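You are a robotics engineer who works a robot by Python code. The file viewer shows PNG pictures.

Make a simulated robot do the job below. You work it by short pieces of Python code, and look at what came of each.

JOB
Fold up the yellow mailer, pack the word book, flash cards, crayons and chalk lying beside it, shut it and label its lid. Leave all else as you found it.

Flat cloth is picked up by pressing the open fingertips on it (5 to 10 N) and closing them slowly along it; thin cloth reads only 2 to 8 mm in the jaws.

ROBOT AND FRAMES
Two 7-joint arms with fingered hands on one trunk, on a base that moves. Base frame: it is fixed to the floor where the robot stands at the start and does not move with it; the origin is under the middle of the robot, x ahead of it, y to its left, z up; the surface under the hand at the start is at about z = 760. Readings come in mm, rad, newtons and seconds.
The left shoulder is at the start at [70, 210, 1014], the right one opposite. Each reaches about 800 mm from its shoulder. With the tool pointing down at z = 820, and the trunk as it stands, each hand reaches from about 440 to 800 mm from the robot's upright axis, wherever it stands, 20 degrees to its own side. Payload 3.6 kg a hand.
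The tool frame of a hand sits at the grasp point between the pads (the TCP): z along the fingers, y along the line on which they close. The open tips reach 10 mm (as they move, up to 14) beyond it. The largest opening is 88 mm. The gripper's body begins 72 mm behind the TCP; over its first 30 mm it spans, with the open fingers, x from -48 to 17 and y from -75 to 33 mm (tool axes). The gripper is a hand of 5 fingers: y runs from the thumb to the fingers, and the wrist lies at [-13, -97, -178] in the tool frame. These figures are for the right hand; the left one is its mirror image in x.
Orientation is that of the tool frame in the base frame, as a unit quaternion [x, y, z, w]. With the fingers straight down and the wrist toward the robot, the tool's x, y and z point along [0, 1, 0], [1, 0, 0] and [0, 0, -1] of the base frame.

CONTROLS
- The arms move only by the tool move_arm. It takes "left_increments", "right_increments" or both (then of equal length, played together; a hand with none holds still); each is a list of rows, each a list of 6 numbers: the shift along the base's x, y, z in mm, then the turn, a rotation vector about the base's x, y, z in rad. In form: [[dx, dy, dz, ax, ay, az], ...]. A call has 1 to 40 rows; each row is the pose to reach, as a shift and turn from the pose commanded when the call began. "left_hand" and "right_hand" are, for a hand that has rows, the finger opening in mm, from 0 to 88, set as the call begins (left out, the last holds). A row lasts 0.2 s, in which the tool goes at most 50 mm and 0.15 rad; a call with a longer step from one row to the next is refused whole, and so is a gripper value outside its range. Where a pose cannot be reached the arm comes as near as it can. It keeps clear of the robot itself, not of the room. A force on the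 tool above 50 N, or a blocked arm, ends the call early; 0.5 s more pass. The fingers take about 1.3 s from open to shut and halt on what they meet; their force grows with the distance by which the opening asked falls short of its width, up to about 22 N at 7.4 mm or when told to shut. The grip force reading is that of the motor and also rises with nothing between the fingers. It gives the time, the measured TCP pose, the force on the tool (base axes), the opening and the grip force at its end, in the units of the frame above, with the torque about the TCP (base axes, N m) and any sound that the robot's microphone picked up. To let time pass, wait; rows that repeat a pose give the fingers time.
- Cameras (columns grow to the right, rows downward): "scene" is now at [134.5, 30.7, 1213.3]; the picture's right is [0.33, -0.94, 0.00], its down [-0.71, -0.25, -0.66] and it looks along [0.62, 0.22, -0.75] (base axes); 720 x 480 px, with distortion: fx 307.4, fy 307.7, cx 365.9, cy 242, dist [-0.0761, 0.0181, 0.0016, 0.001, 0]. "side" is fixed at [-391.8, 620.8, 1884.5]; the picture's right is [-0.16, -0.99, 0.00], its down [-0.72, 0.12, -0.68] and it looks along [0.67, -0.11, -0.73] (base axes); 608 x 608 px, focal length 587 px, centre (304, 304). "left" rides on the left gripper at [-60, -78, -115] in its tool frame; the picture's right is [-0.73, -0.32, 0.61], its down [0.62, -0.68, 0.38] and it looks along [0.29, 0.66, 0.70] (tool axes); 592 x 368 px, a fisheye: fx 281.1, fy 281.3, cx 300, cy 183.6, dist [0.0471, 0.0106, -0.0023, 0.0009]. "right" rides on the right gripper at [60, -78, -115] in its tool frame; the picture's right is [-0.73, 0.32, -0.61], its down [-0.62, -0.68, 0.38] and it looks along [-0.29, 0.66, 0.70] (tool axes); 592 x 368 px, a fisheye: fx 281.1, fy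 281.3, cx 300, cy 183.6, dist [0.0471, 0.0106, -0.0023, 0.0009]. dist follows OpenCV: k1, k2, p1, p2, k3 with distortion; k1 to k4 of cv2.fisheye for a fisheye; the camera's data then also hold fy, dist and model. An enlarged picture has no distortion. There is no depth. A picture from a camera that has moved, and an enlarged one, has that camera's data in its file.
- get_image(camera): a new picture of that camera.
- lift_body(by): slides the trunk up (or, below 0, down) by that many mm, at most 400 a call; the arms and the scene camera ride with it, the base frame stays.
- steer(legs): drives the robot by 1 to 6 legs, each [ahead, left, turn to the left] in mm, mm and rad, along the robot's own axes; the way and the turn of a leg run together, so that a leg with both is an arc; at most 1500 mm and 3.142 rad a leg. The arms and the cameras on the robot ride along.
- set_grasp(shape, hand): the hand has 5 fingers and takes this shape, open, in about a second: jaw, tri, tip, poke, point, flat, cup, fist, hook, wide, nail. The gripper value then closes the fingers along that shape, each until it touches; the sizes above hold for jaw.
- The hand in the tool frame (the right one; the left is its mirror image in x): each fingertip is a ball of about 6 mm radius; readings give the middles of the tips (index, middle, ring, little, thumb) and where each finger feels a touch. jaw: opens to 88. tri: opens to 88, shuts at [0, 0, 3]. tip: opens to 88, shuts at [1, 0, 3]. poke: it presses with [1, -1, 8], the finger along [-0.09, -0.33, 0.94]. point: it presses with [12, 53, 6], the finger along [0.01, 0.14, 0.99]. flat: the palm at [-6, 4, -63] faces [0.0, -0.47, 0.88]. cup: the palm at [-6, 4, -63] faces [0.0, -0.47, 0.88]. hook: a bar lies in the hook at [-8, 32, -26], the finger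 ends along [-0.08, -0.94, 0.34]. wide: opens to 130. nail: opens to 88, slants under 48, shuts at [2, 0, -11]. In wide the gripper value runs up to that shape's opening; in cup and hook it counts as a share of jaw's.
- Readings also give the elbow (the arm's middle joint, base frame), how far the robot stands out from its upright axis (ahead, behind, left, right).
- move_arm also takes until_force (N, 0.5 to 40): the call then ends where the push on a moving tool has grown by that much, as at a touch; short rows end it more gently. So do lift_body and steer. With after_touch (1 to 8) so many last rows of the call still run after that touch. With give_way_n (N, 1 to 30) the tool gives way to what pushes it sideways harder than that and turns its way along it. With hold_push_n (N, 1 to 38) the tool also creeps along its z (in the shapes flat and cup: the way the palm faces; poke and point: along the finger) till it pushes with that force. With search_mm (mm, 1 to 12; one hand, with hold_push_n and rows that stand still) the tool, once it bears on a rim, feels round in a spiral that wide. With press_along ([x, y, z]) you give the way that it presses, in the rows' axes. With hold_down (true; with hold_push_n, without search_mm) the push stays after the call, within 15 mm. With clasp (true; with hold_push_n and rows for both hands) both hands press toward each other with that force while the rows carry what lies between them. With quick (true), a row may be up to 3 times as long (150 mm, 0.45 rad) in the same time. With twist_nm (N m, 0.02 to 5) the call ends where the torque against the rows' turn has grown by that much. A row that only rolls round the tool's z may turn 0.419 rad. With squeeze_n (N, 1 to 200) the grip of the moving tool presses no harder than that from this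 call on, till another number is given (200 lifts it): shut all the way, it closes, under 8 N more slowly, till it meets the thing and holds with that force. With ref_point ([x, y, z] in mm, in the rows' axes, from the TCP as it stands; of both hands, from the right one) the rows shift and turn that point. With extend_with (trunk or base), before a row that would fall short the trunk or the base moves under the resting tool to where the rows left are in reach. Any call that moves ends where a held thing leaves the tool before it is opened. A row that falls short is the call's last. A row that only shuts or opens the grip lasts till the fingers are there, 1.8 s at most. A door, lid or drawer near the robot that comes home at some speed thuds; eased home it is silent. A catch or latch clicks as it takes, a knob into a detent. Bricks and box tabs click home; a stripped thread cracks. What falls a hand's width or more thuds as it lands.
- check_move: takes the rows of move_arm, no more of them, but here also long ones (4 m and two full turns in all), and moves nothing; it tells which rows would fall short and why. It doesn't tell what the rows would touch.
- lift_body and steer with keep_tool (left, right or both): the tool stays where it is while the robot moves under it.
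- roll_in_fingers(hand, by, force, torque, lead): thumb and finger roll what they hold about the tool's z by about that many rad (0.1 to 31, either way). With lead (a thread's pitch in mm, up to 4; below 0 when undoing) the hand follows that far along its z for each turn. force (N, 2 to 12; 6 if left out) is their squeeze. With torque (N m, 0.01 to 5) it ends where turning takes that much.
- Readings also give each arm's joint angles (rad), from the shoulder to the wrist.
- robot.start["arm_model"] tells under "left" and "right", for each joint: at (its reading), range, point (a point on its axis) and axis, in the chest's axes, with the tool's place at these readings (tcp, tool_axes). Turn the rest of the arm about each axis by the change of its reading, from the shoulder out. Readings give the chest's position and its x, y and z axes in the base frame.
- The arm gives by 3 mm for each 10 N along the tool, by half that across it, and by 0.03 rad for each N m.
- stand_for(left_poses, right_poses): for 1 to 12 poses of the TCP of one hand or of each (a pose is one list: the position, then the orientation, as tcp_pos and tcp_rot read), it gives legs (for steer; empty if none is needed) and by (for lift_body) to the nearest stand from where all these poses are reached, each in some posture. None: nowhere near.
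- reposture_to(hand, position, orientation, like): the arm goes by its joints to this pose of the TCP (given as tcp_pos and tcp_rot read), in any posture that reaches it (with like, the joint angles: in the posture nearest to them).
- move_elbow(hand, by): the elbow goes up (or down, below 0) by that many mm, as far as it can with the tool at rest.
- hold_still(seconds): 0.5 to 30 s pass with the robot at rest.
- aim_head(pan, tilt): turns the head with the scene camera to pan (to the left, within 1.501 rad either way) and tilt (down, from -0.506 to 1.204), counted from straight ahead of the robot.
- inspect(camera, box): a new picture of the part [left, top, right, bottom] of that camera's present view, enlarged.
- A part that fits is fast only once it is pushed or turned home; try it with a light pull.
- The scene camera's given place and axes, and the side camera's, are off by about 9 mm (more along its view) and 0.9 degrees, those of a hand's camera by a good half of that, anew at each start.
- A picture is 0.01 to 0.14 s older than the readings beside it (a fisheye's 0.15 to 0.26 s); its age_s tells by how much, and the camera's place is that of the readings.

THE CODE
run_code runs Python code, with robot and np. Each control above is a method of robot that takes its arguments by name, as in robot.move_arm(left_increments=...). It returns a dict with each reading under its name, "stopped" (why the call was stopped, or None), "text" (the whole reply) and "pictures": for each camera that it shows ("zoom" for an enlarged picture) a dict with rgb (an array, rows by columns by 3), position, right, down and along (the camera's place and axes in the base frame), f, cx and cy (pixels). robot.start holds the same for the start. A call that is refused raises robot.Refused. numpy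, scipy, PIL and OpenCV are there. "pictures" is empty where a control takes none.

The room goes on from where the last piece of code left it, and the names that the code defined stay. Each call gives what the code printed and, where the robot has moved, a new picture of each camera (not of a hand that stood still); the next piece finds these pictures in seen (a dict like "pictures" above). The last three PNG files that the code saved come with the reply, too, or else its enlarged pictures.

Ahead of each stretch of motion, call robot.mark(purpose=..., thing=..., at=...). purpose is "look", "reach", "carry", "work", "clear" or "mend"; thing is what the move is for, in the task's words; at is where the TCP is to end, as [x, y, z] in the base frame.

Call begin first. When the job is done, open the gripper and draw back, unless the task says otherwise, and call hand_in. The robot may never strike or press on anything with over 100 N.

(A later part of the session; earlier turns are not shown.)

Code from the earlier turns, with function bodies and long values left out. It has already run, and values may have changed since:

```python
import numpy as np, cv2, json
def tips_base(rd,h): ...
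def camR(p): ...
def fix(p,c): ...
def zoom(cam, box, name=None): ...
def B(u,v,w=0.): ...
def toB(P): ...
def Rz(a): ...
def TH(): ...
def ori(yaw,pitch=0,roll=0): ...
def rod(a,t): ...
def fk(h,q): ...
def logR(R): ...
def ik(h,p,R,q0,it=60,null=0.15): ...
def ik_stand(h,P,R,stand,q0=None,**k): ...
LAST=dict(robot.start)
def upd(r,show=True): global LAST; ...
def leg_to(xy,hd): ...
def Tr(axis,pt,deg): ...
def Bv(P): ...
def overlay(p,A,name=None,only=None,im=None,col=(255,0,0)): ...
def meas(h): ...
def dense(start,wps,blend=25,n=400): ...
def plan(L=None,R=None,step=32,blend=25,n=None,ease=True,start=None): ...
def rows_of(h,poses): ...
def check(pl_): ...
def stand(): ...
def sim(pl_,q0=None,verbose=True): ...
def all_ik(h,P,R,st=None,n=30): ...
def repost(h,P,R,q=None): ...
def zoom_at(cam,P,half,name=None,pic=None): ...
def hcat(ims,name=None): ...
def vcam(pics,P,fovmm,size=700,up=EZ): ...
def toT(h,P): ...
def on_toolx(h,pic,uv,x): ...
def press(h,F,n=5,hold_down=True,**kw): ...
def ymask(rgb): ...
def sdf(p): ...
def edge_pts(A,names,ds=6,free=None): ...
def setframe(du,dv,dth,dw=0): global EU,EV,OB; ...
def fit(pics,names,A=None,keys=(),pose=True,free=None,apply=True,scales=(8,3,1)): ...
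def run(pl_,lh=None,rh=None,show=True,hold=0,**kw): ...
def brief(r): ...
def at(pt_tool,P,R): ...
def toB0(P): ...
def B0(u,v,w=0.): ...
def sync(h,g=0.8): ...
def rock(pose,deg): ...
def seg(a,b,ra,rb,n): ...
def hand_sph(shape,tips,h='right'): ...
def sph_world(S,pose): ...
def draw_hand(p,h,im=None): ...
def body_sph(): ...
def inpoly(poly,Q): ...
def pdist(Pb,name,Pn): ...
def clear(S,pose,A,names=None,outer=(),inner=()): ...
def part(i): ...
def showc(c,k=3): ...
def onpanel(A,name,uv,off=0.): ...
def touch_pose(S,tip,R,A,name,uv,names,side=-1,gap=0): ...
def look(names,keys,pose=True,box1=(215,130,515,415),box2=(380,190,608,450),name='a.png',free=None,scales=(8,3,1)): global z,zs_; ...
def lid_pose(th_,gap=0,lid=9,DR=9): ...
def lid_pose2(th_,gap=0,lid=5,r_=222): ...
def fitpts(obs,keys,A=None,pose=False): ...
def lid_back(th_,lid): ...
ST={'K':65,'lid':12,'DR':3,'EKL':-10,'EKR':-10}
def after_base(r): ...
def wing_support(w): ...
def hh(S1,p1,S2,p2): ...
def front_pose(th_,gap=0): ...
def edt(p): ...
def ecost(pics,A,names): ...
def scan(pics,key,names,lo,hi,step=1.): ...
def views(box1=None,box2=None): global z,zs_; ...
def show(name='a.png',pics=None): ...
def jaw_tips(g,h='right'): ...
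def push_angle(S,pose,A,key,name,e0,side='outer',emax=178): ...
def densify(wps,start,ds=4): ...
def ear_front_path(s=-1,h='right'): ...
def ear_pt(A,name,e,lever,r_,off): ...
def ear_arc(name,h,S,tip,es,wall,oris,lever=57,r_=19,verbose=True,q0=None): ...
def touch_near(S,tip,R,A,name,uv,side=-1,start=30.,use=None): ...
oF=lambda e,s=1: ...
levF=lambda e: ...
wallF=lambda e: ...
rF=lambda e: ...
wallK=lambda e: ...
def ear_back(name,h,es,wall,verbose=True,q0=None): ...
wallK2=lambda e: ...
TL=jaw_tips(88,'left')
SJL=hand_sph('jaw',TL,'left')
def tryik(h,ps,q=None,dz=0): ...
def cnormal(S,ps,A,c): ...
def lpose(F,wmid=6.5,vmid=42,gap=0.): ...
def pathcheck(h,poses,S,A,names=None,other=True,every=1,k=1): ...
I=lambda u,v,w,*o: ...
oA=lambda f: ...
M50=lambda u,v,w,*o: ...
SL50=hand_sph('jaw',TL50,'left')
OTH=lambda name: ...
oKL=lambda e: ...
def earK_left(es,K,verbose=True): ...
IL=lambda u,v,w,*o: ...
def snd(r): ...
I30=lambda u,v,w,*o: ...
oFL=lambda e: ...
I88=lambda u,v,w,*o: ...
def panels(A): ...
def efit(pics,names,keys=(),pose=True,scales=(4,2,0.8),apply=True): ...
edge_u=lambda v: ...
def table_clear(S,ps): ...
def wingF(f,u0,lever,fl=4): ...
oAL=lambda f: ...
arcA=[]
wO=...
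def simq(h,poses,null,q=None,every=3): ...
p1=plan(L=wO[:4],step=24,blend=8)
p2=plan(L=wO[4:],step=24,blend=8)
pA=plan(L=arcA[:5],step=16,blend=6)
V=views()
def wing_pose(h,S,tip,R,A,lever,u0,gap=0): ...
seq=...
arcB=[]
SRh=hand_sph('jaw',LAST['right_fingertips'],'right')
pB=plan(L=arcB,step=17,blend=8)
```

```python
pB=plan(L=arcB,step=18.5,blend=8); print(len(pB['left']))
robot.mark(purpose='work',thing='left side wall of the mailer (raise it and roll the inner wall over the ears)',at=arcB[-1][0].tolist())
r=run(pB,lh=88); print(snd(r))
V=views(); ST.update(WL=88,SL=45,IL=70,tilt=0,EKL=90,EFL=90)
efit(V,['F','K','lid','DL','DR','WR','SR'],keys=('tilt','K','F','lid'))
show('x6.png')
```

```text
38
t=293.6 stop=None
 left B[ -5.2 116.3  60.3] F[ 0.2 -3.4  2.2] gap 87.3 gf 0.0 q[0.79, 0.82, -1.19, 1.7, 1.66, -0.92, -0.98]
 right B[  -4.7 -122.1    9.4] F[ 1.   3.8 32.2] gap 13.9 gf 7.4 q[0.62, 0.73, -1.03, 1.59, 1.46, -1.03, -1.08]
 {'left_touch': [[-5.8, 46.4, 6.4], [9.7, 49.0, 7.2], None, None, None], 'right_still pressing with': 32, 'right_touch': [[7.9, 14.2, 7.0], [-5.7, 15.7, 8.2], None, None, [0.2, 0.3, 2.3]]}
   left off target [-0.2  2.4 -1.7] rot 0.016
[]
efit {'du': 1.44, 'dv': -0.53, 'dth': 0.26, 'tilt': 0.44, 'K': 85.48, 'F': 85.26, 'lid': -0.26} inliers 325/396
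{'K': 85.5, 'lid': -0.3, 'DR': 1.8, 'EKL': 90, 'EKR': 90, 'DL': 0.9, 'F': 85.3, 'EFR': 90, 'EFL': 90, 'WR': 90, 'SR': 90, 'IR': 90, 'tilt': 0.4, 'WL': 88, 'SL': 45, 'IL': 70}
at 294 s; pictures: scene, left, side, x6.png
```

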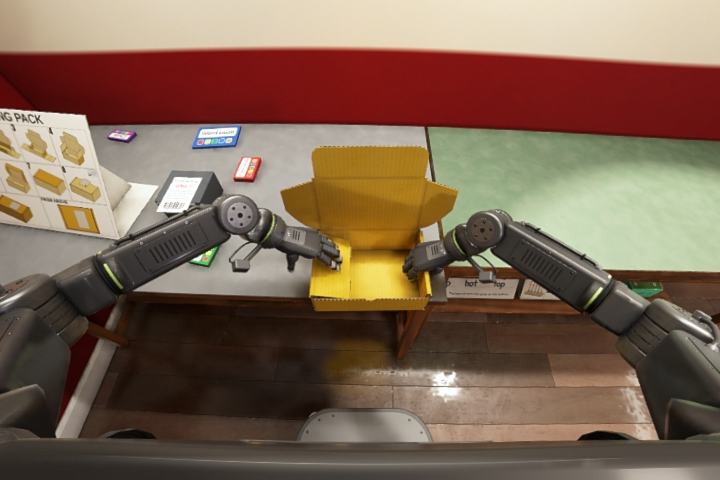

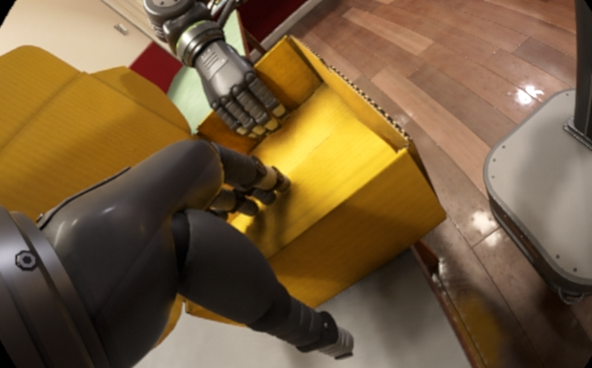

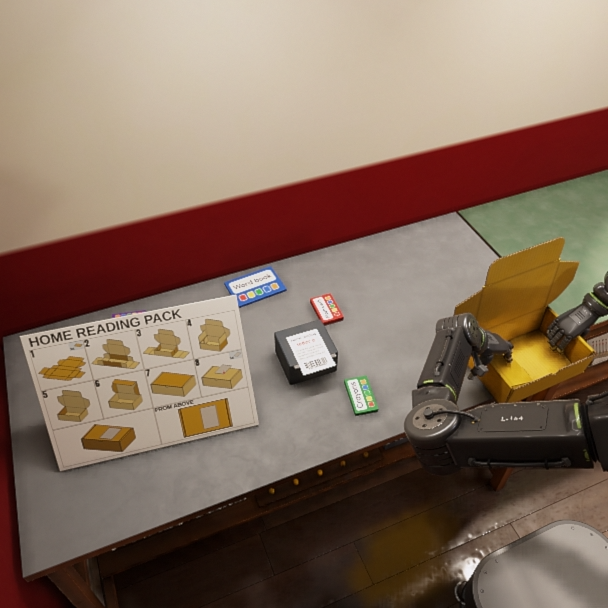

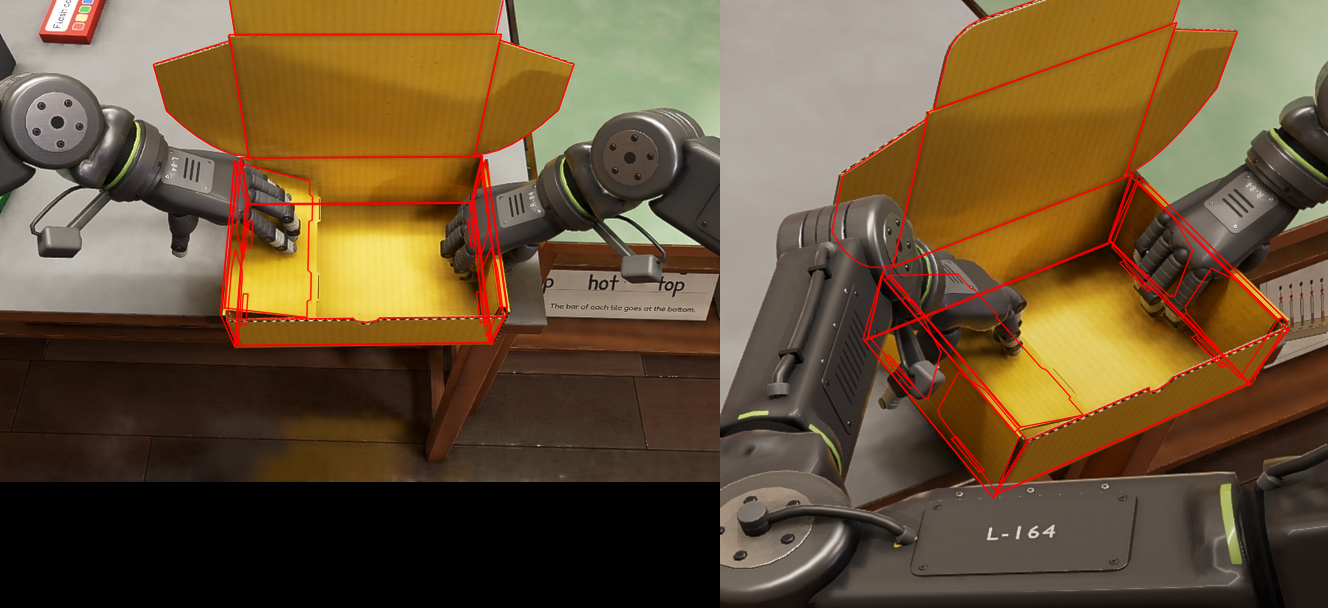

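```python
wps=[(B(-5,102,48),ori(-90,3,0)),(B(-5,110,37),ori(-90,1,0)),(B(-5,119,30),ori(-90,0,0))]
pl_=plan(L=wps,n=8,blend=3,ease=False)
robot.mark(purpose='work',thing='left inner wall of the mailer (turn it down to the floor)',at=wps[-1][0].tolist())
r=run(pl_,lh=36,until_force=16); print(snd(r))
za=zoom_at('scene',B(-30,100,40),28); zl=zoom('left',(230,40,500,330)); hcat([za['rgb'],zl['rgb']],'x7.png'); print(toB(tips_base(LAST,'left')))
```

```text
t=295.9 stop=None
 left B[ -4.8 118.1  29.9] F[-1.  -5.7  4. ] gap 36.7 gf 0.1 q[0.8, 0.77, -1.25, 1.65, 1.53, -0.92, -0.92]
 right B[  -6.8 -121.5    9.5] F[ 1.4  3.8 31.4] gap 13.9 gf 7.2 q[0.62, 0.73, -1.03, 1.59, 1.46, -1.03, -1.07]
 {'left_touch': [[-5.7, 23.0, 5.3], [8.9, 23.0, 5.7], [23.0, 22.9, 2.1], None, None], 'right_still pressing with': 32, 'right_touch': [[8.1, 14.4, 7.1], [-5.7, 16.1, 8.4], None, None, [0.2, 0.0, 2.0]]}
   left off target [ 0.2 -0.9 -0.1] rot 0.016
[]
[[ -9.1  91.   27.9]
 [  4.7  91.3  25.4]
 [ 18.3  91.8  29.3]
 [ 31.8  92.5  40.3]
 [ -4.8 138.6  28. ]]
at 296 s; pictures: scene, left, side, x7.png
```

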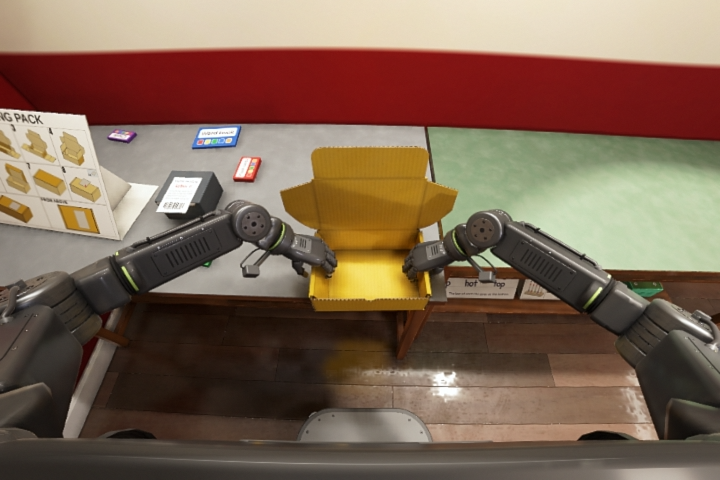

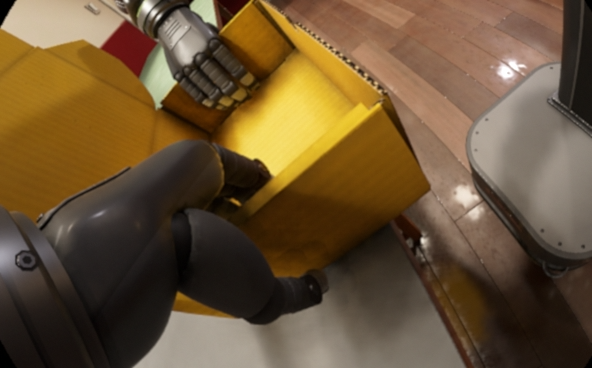

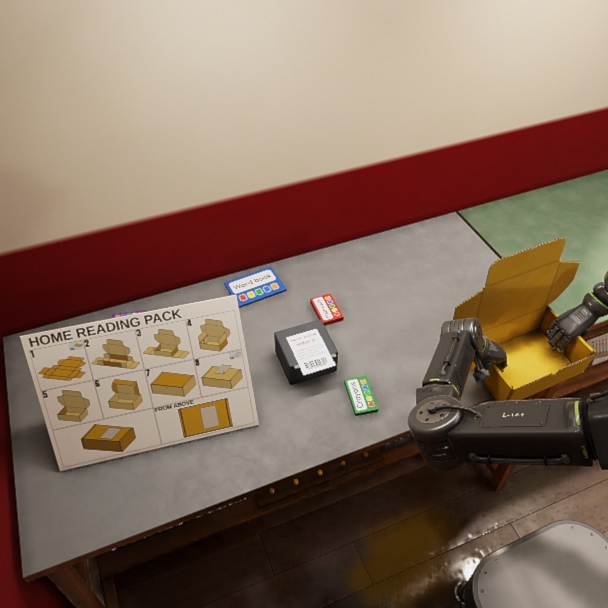

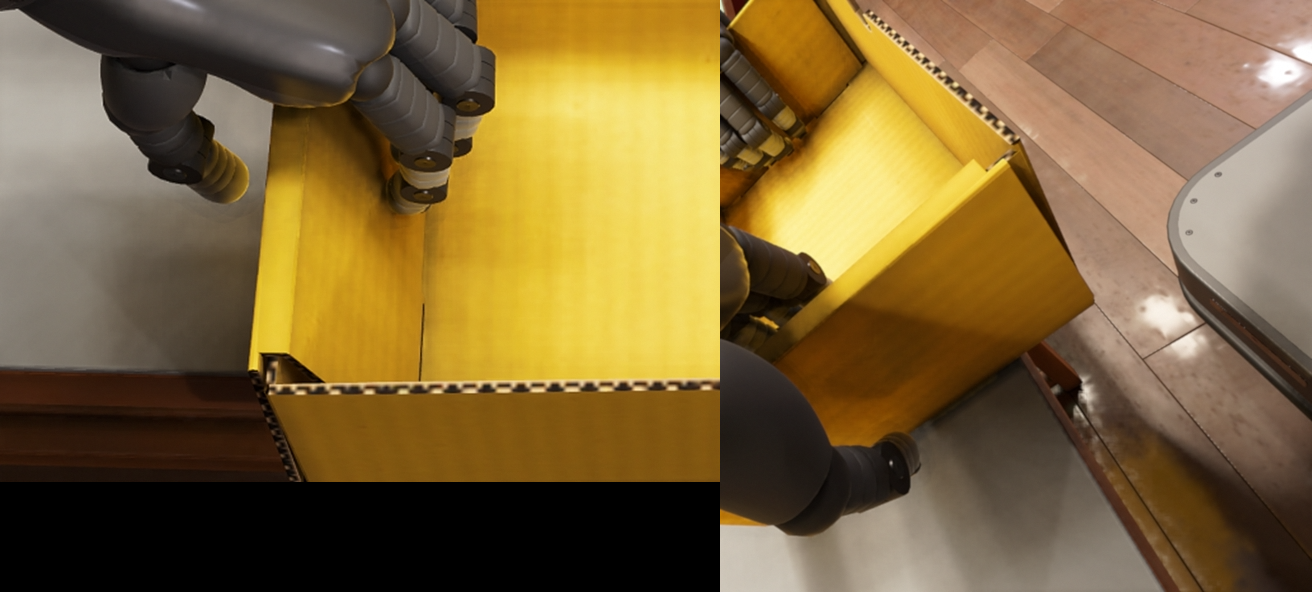

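```python
tgt=(B(-5,121,22),ori(-90,0,0))
pl_=plan(L=[tgt],n=3,ease=False)
robot.mark(purpose='work',thing='left inner wall of the mailer (press it out against the ears and its top down)',at=B(-5,121,9).tolist())
r=run(pl_,lh=0,hold=3,squeeze_n=14); print(snd(r)); print(toB(tips_base(LAST,'left')))
za=zoom_at('scene',B(-30,100,30),20); zr=zoom_at('right',B(-20,112,10),30); hcat([za['rgb'],zr['rgb']],'x8.png')
```

```text
t=297.8 stop=None
 left B[ -4.9 121.7  20.5] F[ 0.2 -3.7  4. ] gap 29.4 gf 13.8 q[0.78, 0.77, -1.25, 1.63, 1.54, -0.92, -0.95]
 right B[  -6.8 -121.5    9.4] F[ 1.1  3.8 32.1] gap 13.9 gf 7.0 q[0.62, 0.73, -1.03, 1.59, 1.46, -1.03, -1.08]
 {'left_mean force': [0.84, -5.57, 6.37], 'left_touch': [[-4.8, 28.8, 5.4], [10.0, 29.2, 3.7], [22.8, 28.0, 1.4], [36.0, 24.4, -8.8], None], 'right_mean force': [-0.15, 4.82, 31.82], 'right_still pressing with': 32, 'right_touch': [[8.6, 13.5, 6.8], [-5.6, 15.7, 8.7], None, None, [0.7, -0.4, 1.9]]}
   left off target [ 0.1  0.7 -1.5] rot 0.008
[]
[[ -9.6  88.4  16.5]
 [  4.3  89.3  17.3]
 [ 17.8  90.1  20.9]
 [ 31.2  93.5  29.9]
 [ -4.7 124.8  18.7]]
at 298 s; pictures: scene, left, side, x8.png
```

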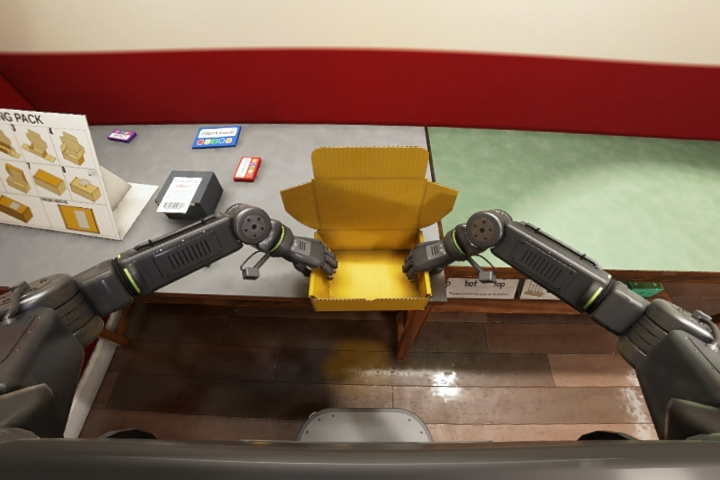

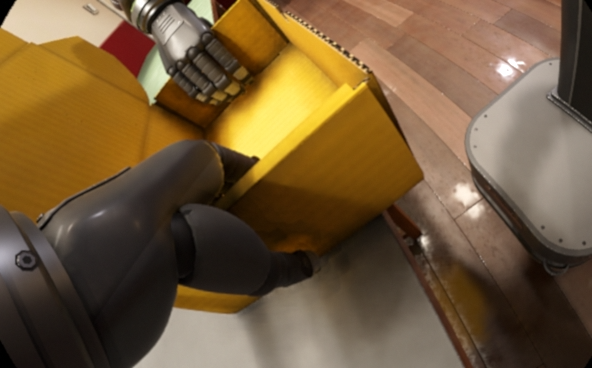

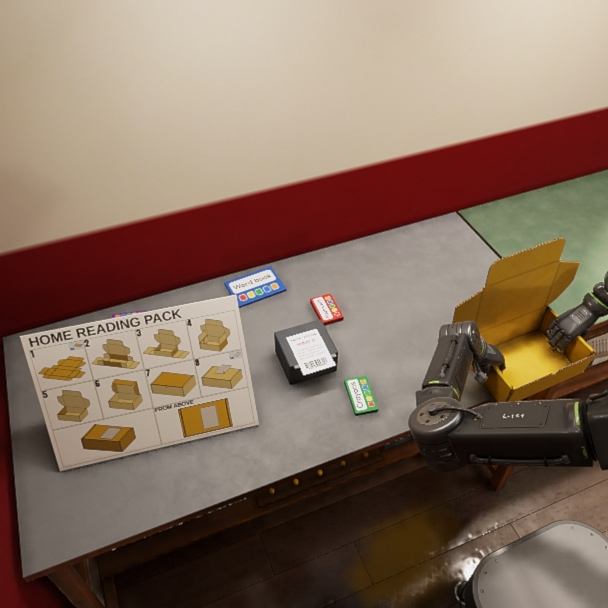

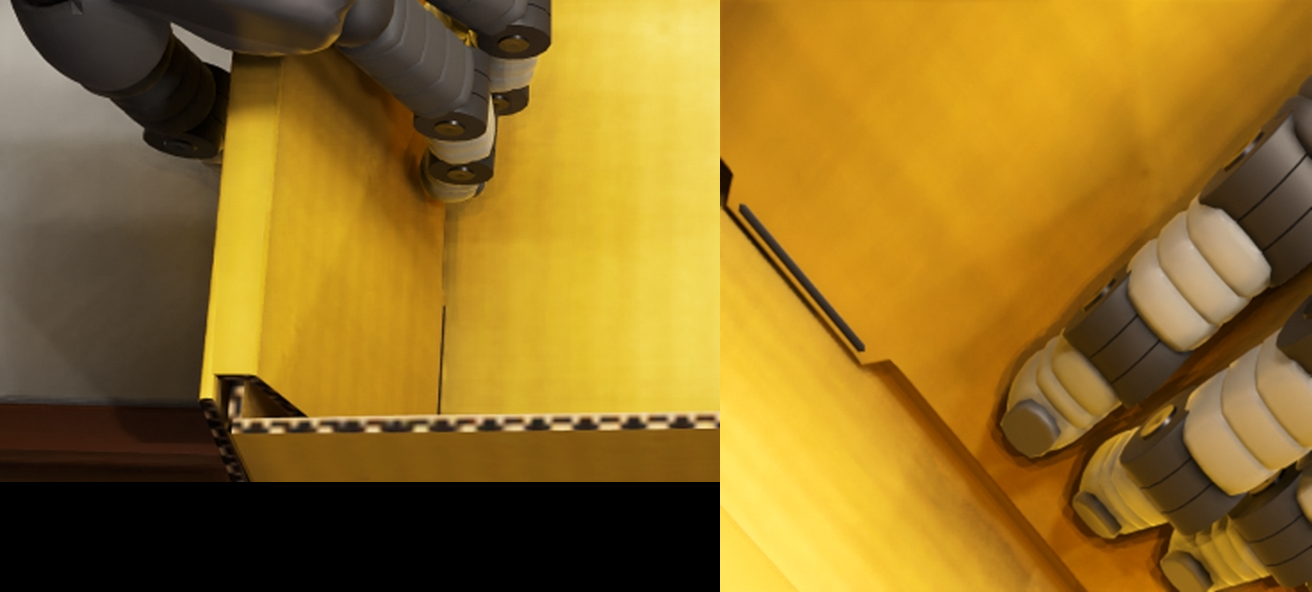

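```python
ps=[(B(-5,v_,w_),ori(-90,0,0)) for v_,w_ in ((118,24),(116.5,27),(116.5,30),(117,33),(118,35),(118,35))]
robot.mark(purpose='work',thing='left inner wall of the mailer (press it out against the ears)',at=ps[-1][0].tolist())
r=run({'left':ps},lh=0,squeeze_n=20); print(snd(r)); print(toB(tips_base(LAST,'left')))
za=zoom_at('scene',B(-30,100,30),20); zr=zoom_at('right',B(-20,108,10),30); hcat([za['rgb'],zr['rgb']],'x9.png')
```

```text
t=299.6 stop=None
 left B[ -5.2 121.5  30.8] F[ 1.9  4.9 -1.4] gap 21.8 gf 20.2 q[0.8, 0.78, -1.24, 1.66, 1.53, -0.93, -0.91]
 right B[  -7.  -122.5    9.1] F[-1.9 -1.8 31.5] gap 14.2 gf 6.9 q[0.61, 0.74, -1.02, 1.59, 1.48, -1.02, -1.09]
 {'left_touch': [[-5.4, 22.1, 3.2], [10.3, 22.4, 3.1], [22.1, 21.6, -0.3], [40.4, 15.9, -55.3], [0.7, 3.9, 0.4]], 'right_still pressing with': 32, 'right_touch': [[8.1, 13.5, 8.2], [-6.3, 15.3, 7.9], None, None, [0.1, -0.6, 2.0]]}
   left off target [-0.2  3.5 -4.2] rot 0.014
[]
[[-10.3  95.9  27.4]
 [  4.2  96.   27.7]
 [ 17.5  95.9  29.6]
 [ 31.4  94.8  41.8]
 [ -5.1 120.3  31. ]]
at 300 s; pictures: scene, left, side, x9.png
```

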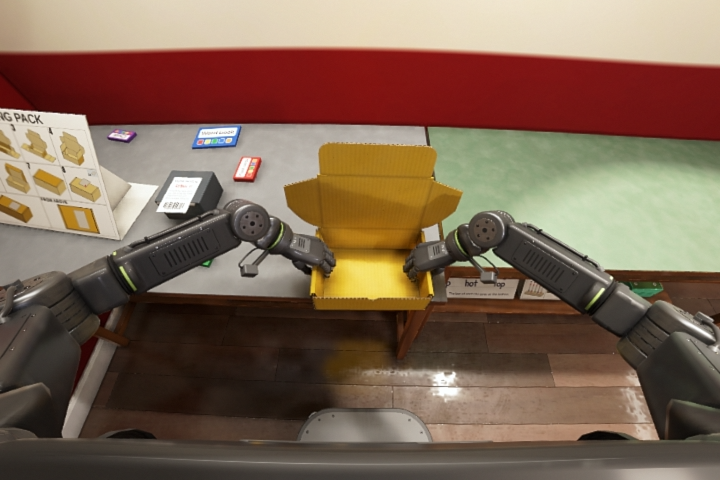

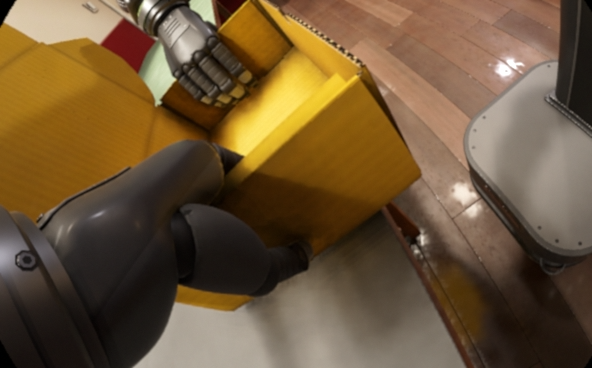

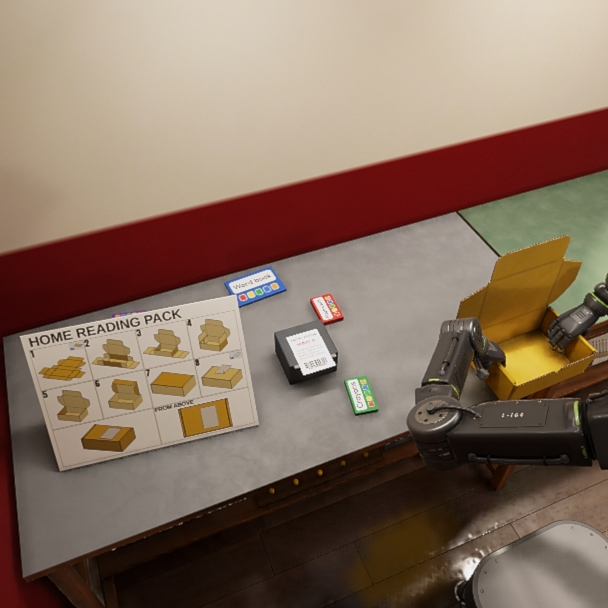

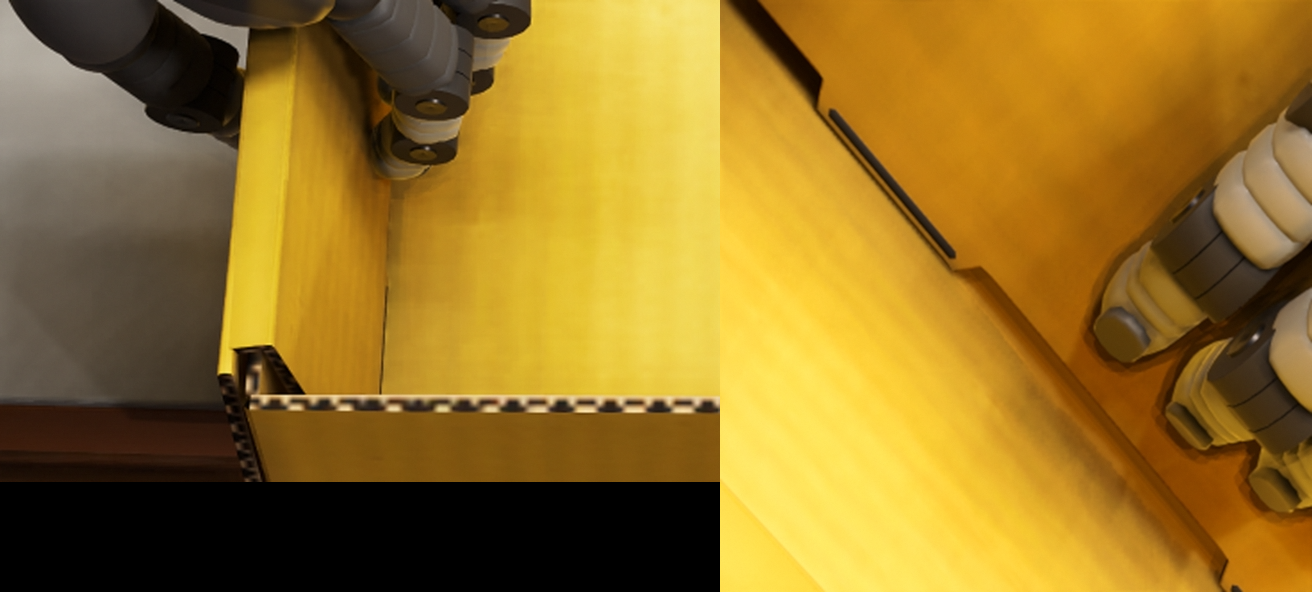

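```python
ps=[(B(-5,v_,w_),ori(-90,0,r_)) for v_,w_,r_ in ((119,34,4),(120,32,8),(121,30,11),(122,29,12),(122,29,12),(122,29,12))]
robot.mark(purpose='work',thing='left inner wall of the mailer (press it out against the ears)',at=ps[-1][0].tolist())
r=run({'left':ps},lh=0,squeeze_n=200); print(snd(r)); print(toB(tips_base(LAST,'left')))
za=zoom_at('scene',B(-30,100,30),20); zr=zoom_at('right',B(-20,108,10),30); hcat([za['rgb'],zr['rgb']],'x10.png')
```

```text
t=301.5 stop=None
 left B[ -5.1 127.2  26.6] F[ 1.4  5.1 -0.3] gap 9.1 gf 22.1 q[0.75, 0.85, -1.28, 1.79, 1.32, -0.75, -0.87]
 right B[  -7.  -122.2    9. ] F[-0.5  0.5 31.4] gap 14.1 gf 7.2 q[0.61, 0.73, -1.02, 1.59, 1.47, -1.03, -1.09]
 {'left_mean force': [-0.91, 4.46, 0.01], 'left_touch': [[-5.5, 17.7, 2.7], [9.7, 17.7, 2.9], [23.9, 17.8, 0.2], [39.9, 19.3, -48.1], [0.1, 9.5, 0.7]], 'right_mean force': [0.09, 0.22, 31.07], 'right_still pressing with': 32, 'right_touch': [[7.8, 14.1, 7.1], [-5.2, 16.4, 8.2], None, None, [-0.2, 0.4, 2.1]]}
   left off target [-0.1  5.2 -2.4] rot 0.017
[]
[[ -9.2 106.4  23.2]
 [  4.7 105.   26.1]
 [ 17.5 104.9  30.5]
 [ 27.9 105.5  44. ]
 [ -5.5 122.7  25.4]]
at 302 s; pictures: scene, left, side, x10.png
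```

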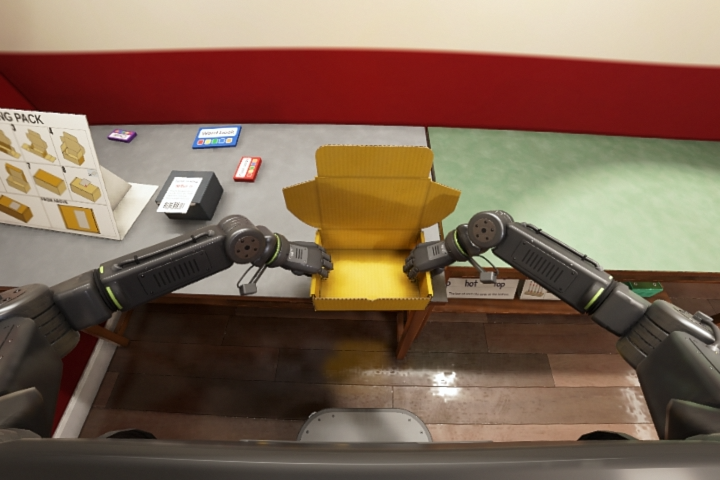

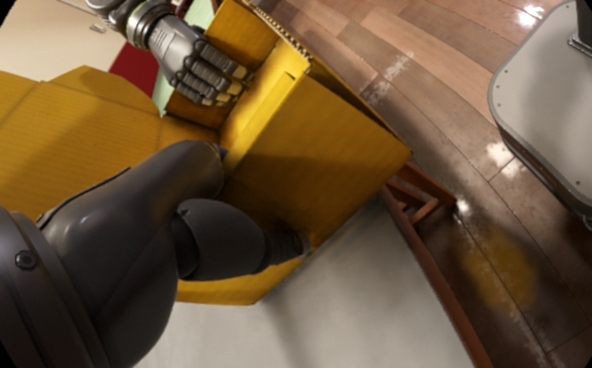

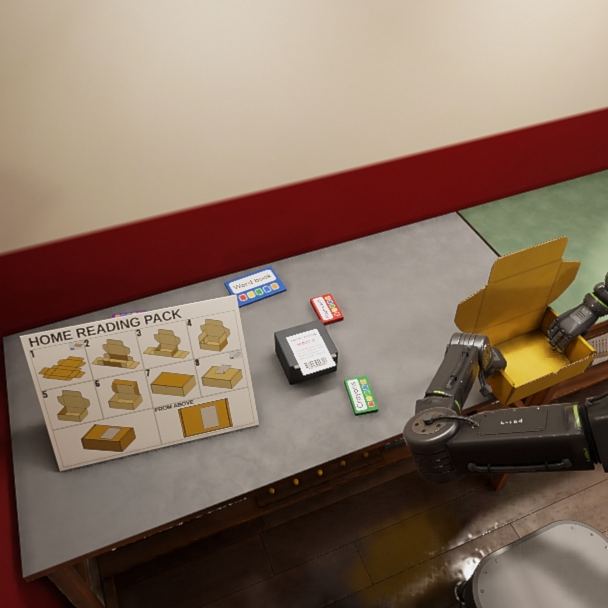

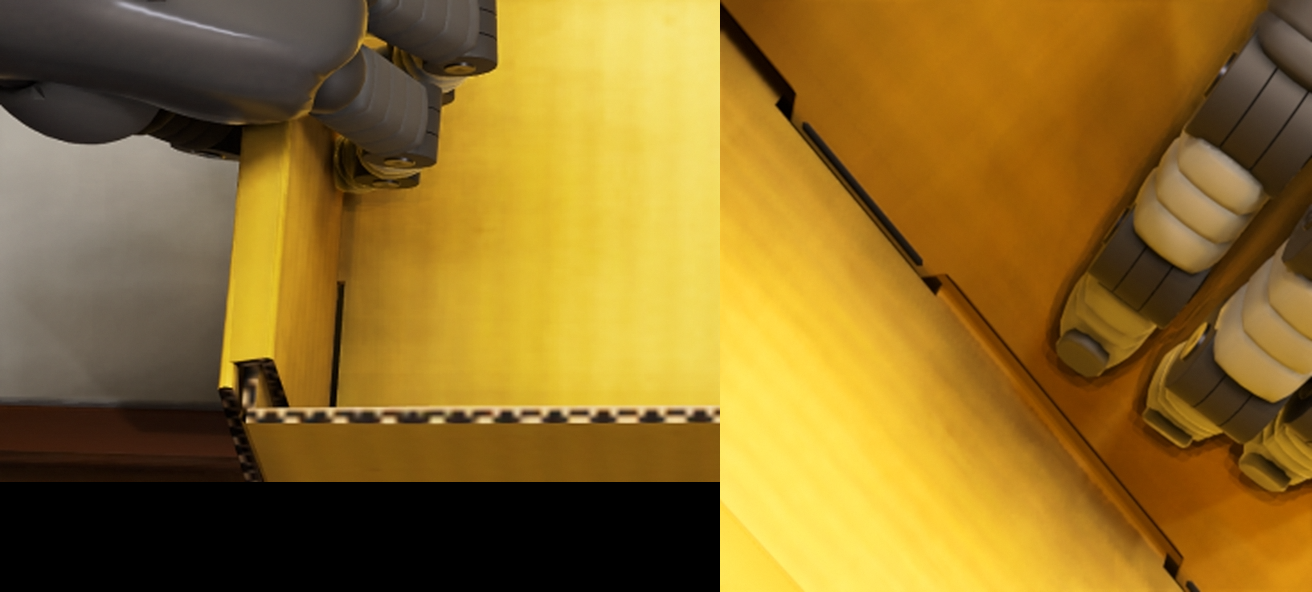

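```python
ps=[(B(-5,v_,w_),ori(-90,0,r_)) for v_,w_,r_ in ((123,25,9),(123,21,5),(123,17,2),(123,14,0))]+[(B(-5,123,13),ori(-90,0,0))]*7
robot.mark(purpose='work',thing='left inner wall of the mailer (press its top down till the tabs click)',at=B(-5,123,9).tolist())
r=run({'left':ps},lh=0,squeeze_n=8,hold_push_n=32,press_along=[0,0,-1]); print(snd(r)); print(toB(tips_base(LAST,'left')))
za=zoom_at('scene',B(-30,100,30),20); zr=zoom_at('right',B(-20,108,10),30); hcat([za['rgb'],zr['rgb']],'x11.png')
```

```text
t=303.9 stop=None
 left B[ -6.4 125.1  12. ] F[-7.9  3.7 30.6] gap 8.1 gf 8.6 q[0.78, 0.77, -1.27, 1.61, 1.53, -0.88, -0.98]
 right B[  -8.8 -120.8    9.8] F[ 5.7  3.9 30.7] gap 13.6 gf 6.7 q[0.62, 0.72, -1.03, 1.58, 1.46, -1.03, -1.08]
 {'left_mean force': [-9.35, 0.97, 31.45], 'left_touch': [[-5.4, 14.9, 3.1], None, [23.3, 15.1, 0.3], [41.2, 15.2, -61.4], [2.0, 6.1, 1.5]], 'right_mean force': [4.44, 6.28, 31.22], 'right_still pressing with': 32, 'right_touch': [[6.1, 12.8, 7.1], [-5.4, 16.4, 8.3], None, None, [-0.8, -0.1, 1.7]], 'heard': 'click, click'}
   left off target [-1.4  2.1 -1. ] rot 0.022
['heard: click, click']
[[-11.1 104.3   9.5]
 [  2.4 103.3   9.1]
 [ 16.6 105.1  12.5]
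 [ 29.  103.3  23.7]
 [ -4.5 123.    9.7]]
at 304 s; pictures: scene, left, side, x11.png
```

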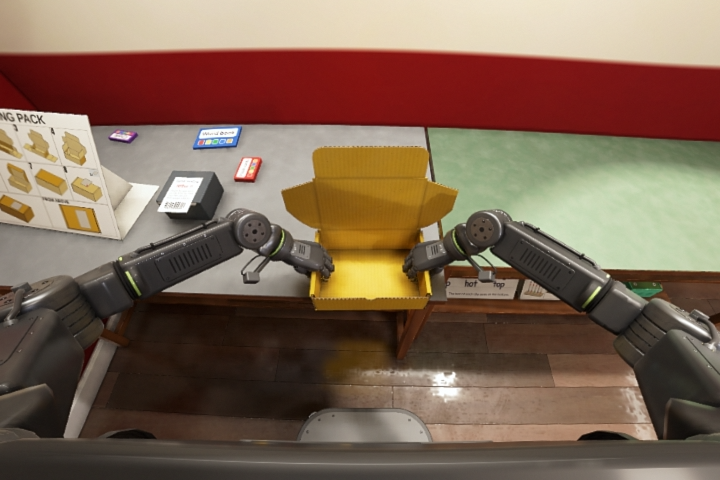

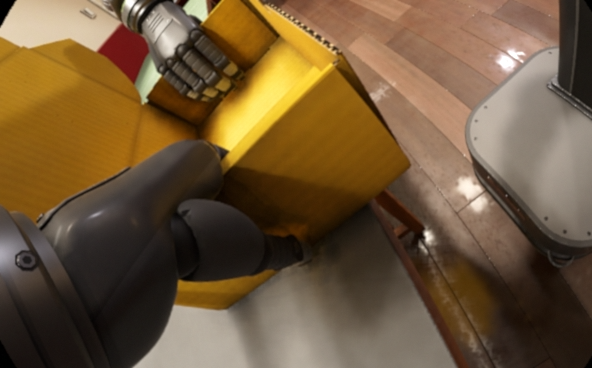

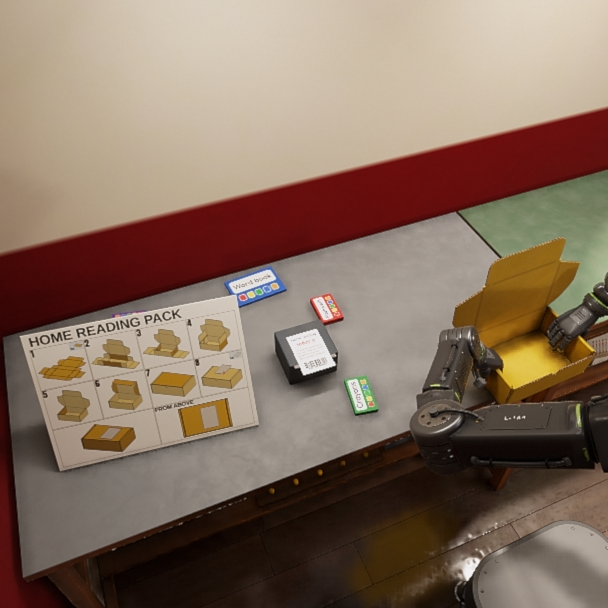

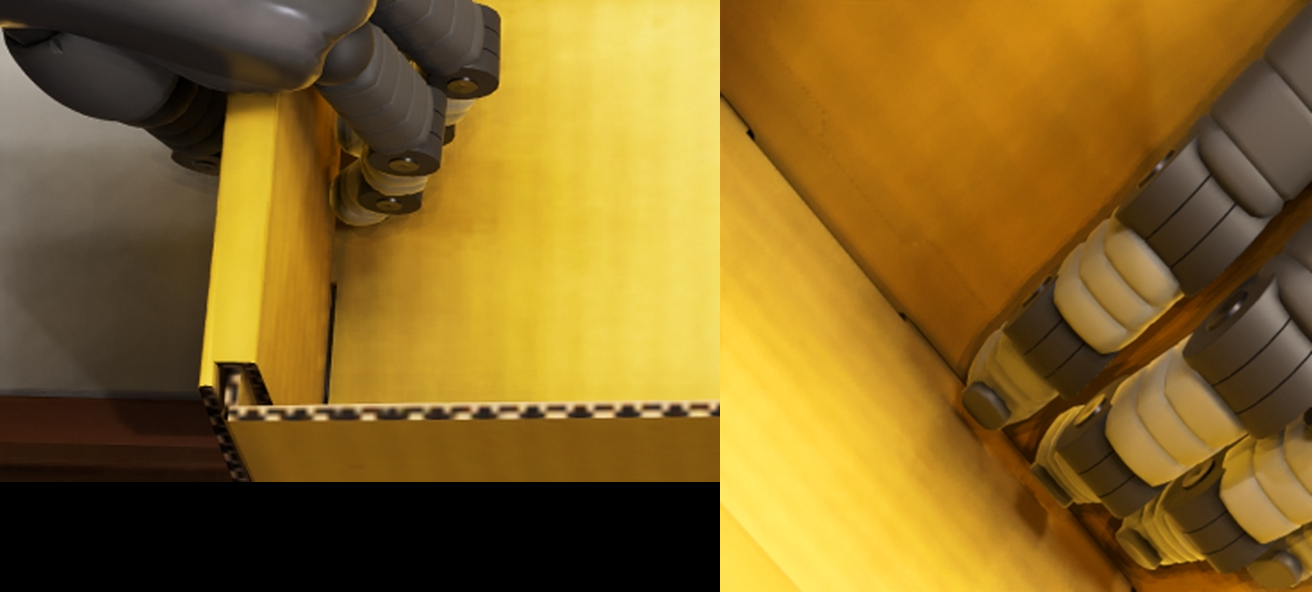

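```python
ST.update(WL=90,SL=90,IL=90,tilt=0)
sd=fix(robot.get_image(camera='side')['pictures']['side'],'side'); sc=fix(robot.get_image(camera='scene')['pictures']['scene'],'scene')
zs1=zoom('side',(215,255,395,435)); zc1=zoom('scene',(95,110,335,270))
hcat([zs1['rgb'],zc1['rgb']],'z1.png')
zs2=zoom('side',(90,285,160,355)); zc2=zoom('scene',(98,120,146,152))
hcat([zs2['rgb'],zc2['rgb']],'z2.png')
print(stand(), toB(np.r_[LAST['robot x, y, heading'][:2],762]), np.degrees(TH()))
```

```text
(array([ -66.8, -140. , 1200.5]), 0.268) [-448.4   16.4   -0.2] 16.147859446363174
at 304 s; pictures: z1.png, z2.png
```

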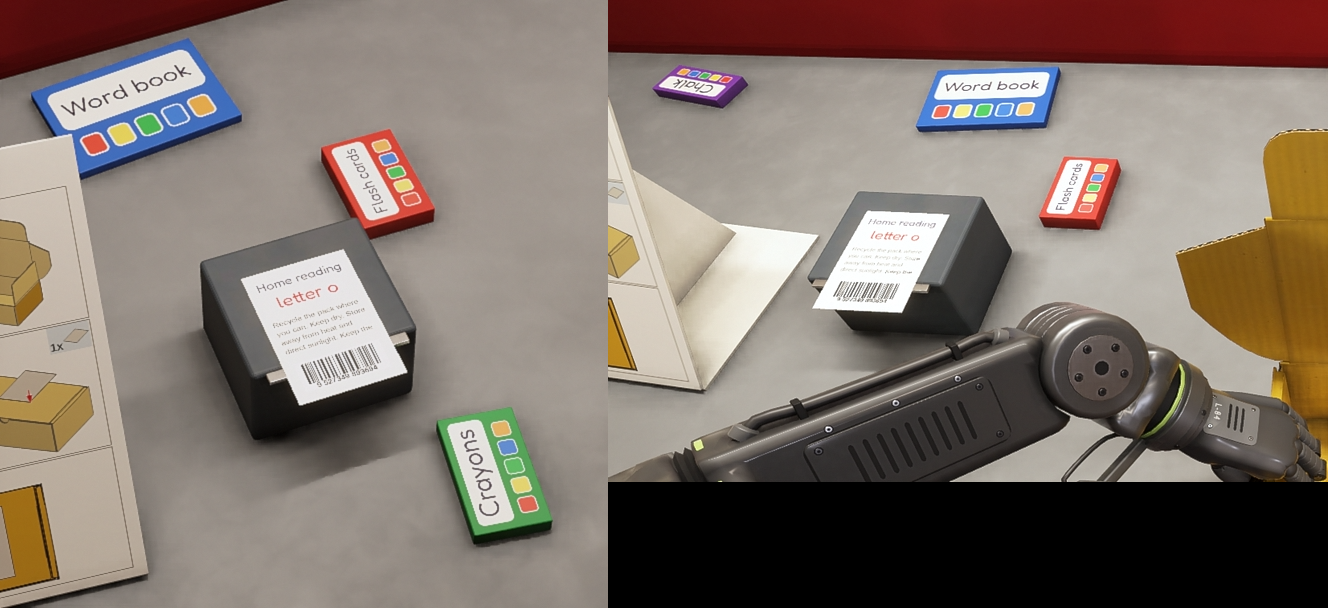

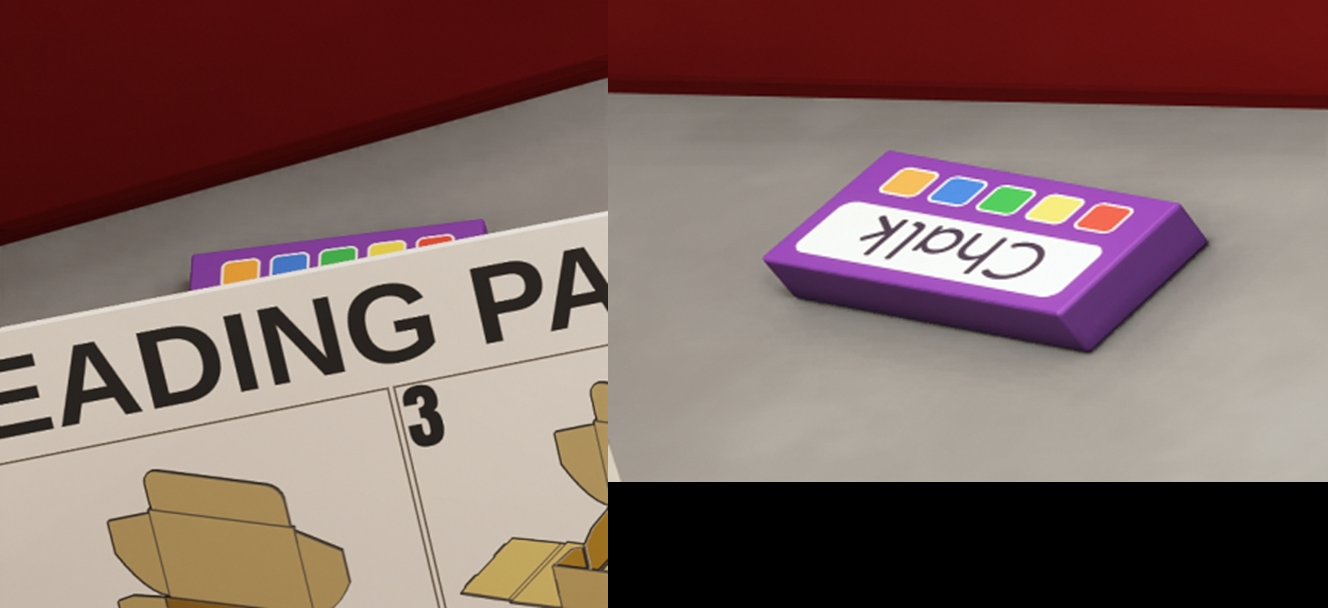

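```python
zb_s=zoom('side',(220,255,292,327)); zb_c=zoom('scene',(186,116,249,158))
hcat([zb_s['rgb'],zb_c['rgb']],'z3.png')
zf_s=zoom('side',(304,286,350,332)); zf_c=zoom('scene',(222,152,273,186))
hcat([zf_s['rgb'],zf_c['rgb']],'z4.png')
zd_s=zoom('side',(268,313,344,389)); zd_c=zoom('scene',(145,164,235,224))
hcat([zd_s['rgb'],zd_c['rgb']],'z5.png')
zk_s=zoom('side',(337,372,385,420))
```

```text
at 304 s; pictures: z3.png, z4.png, z5.png
```

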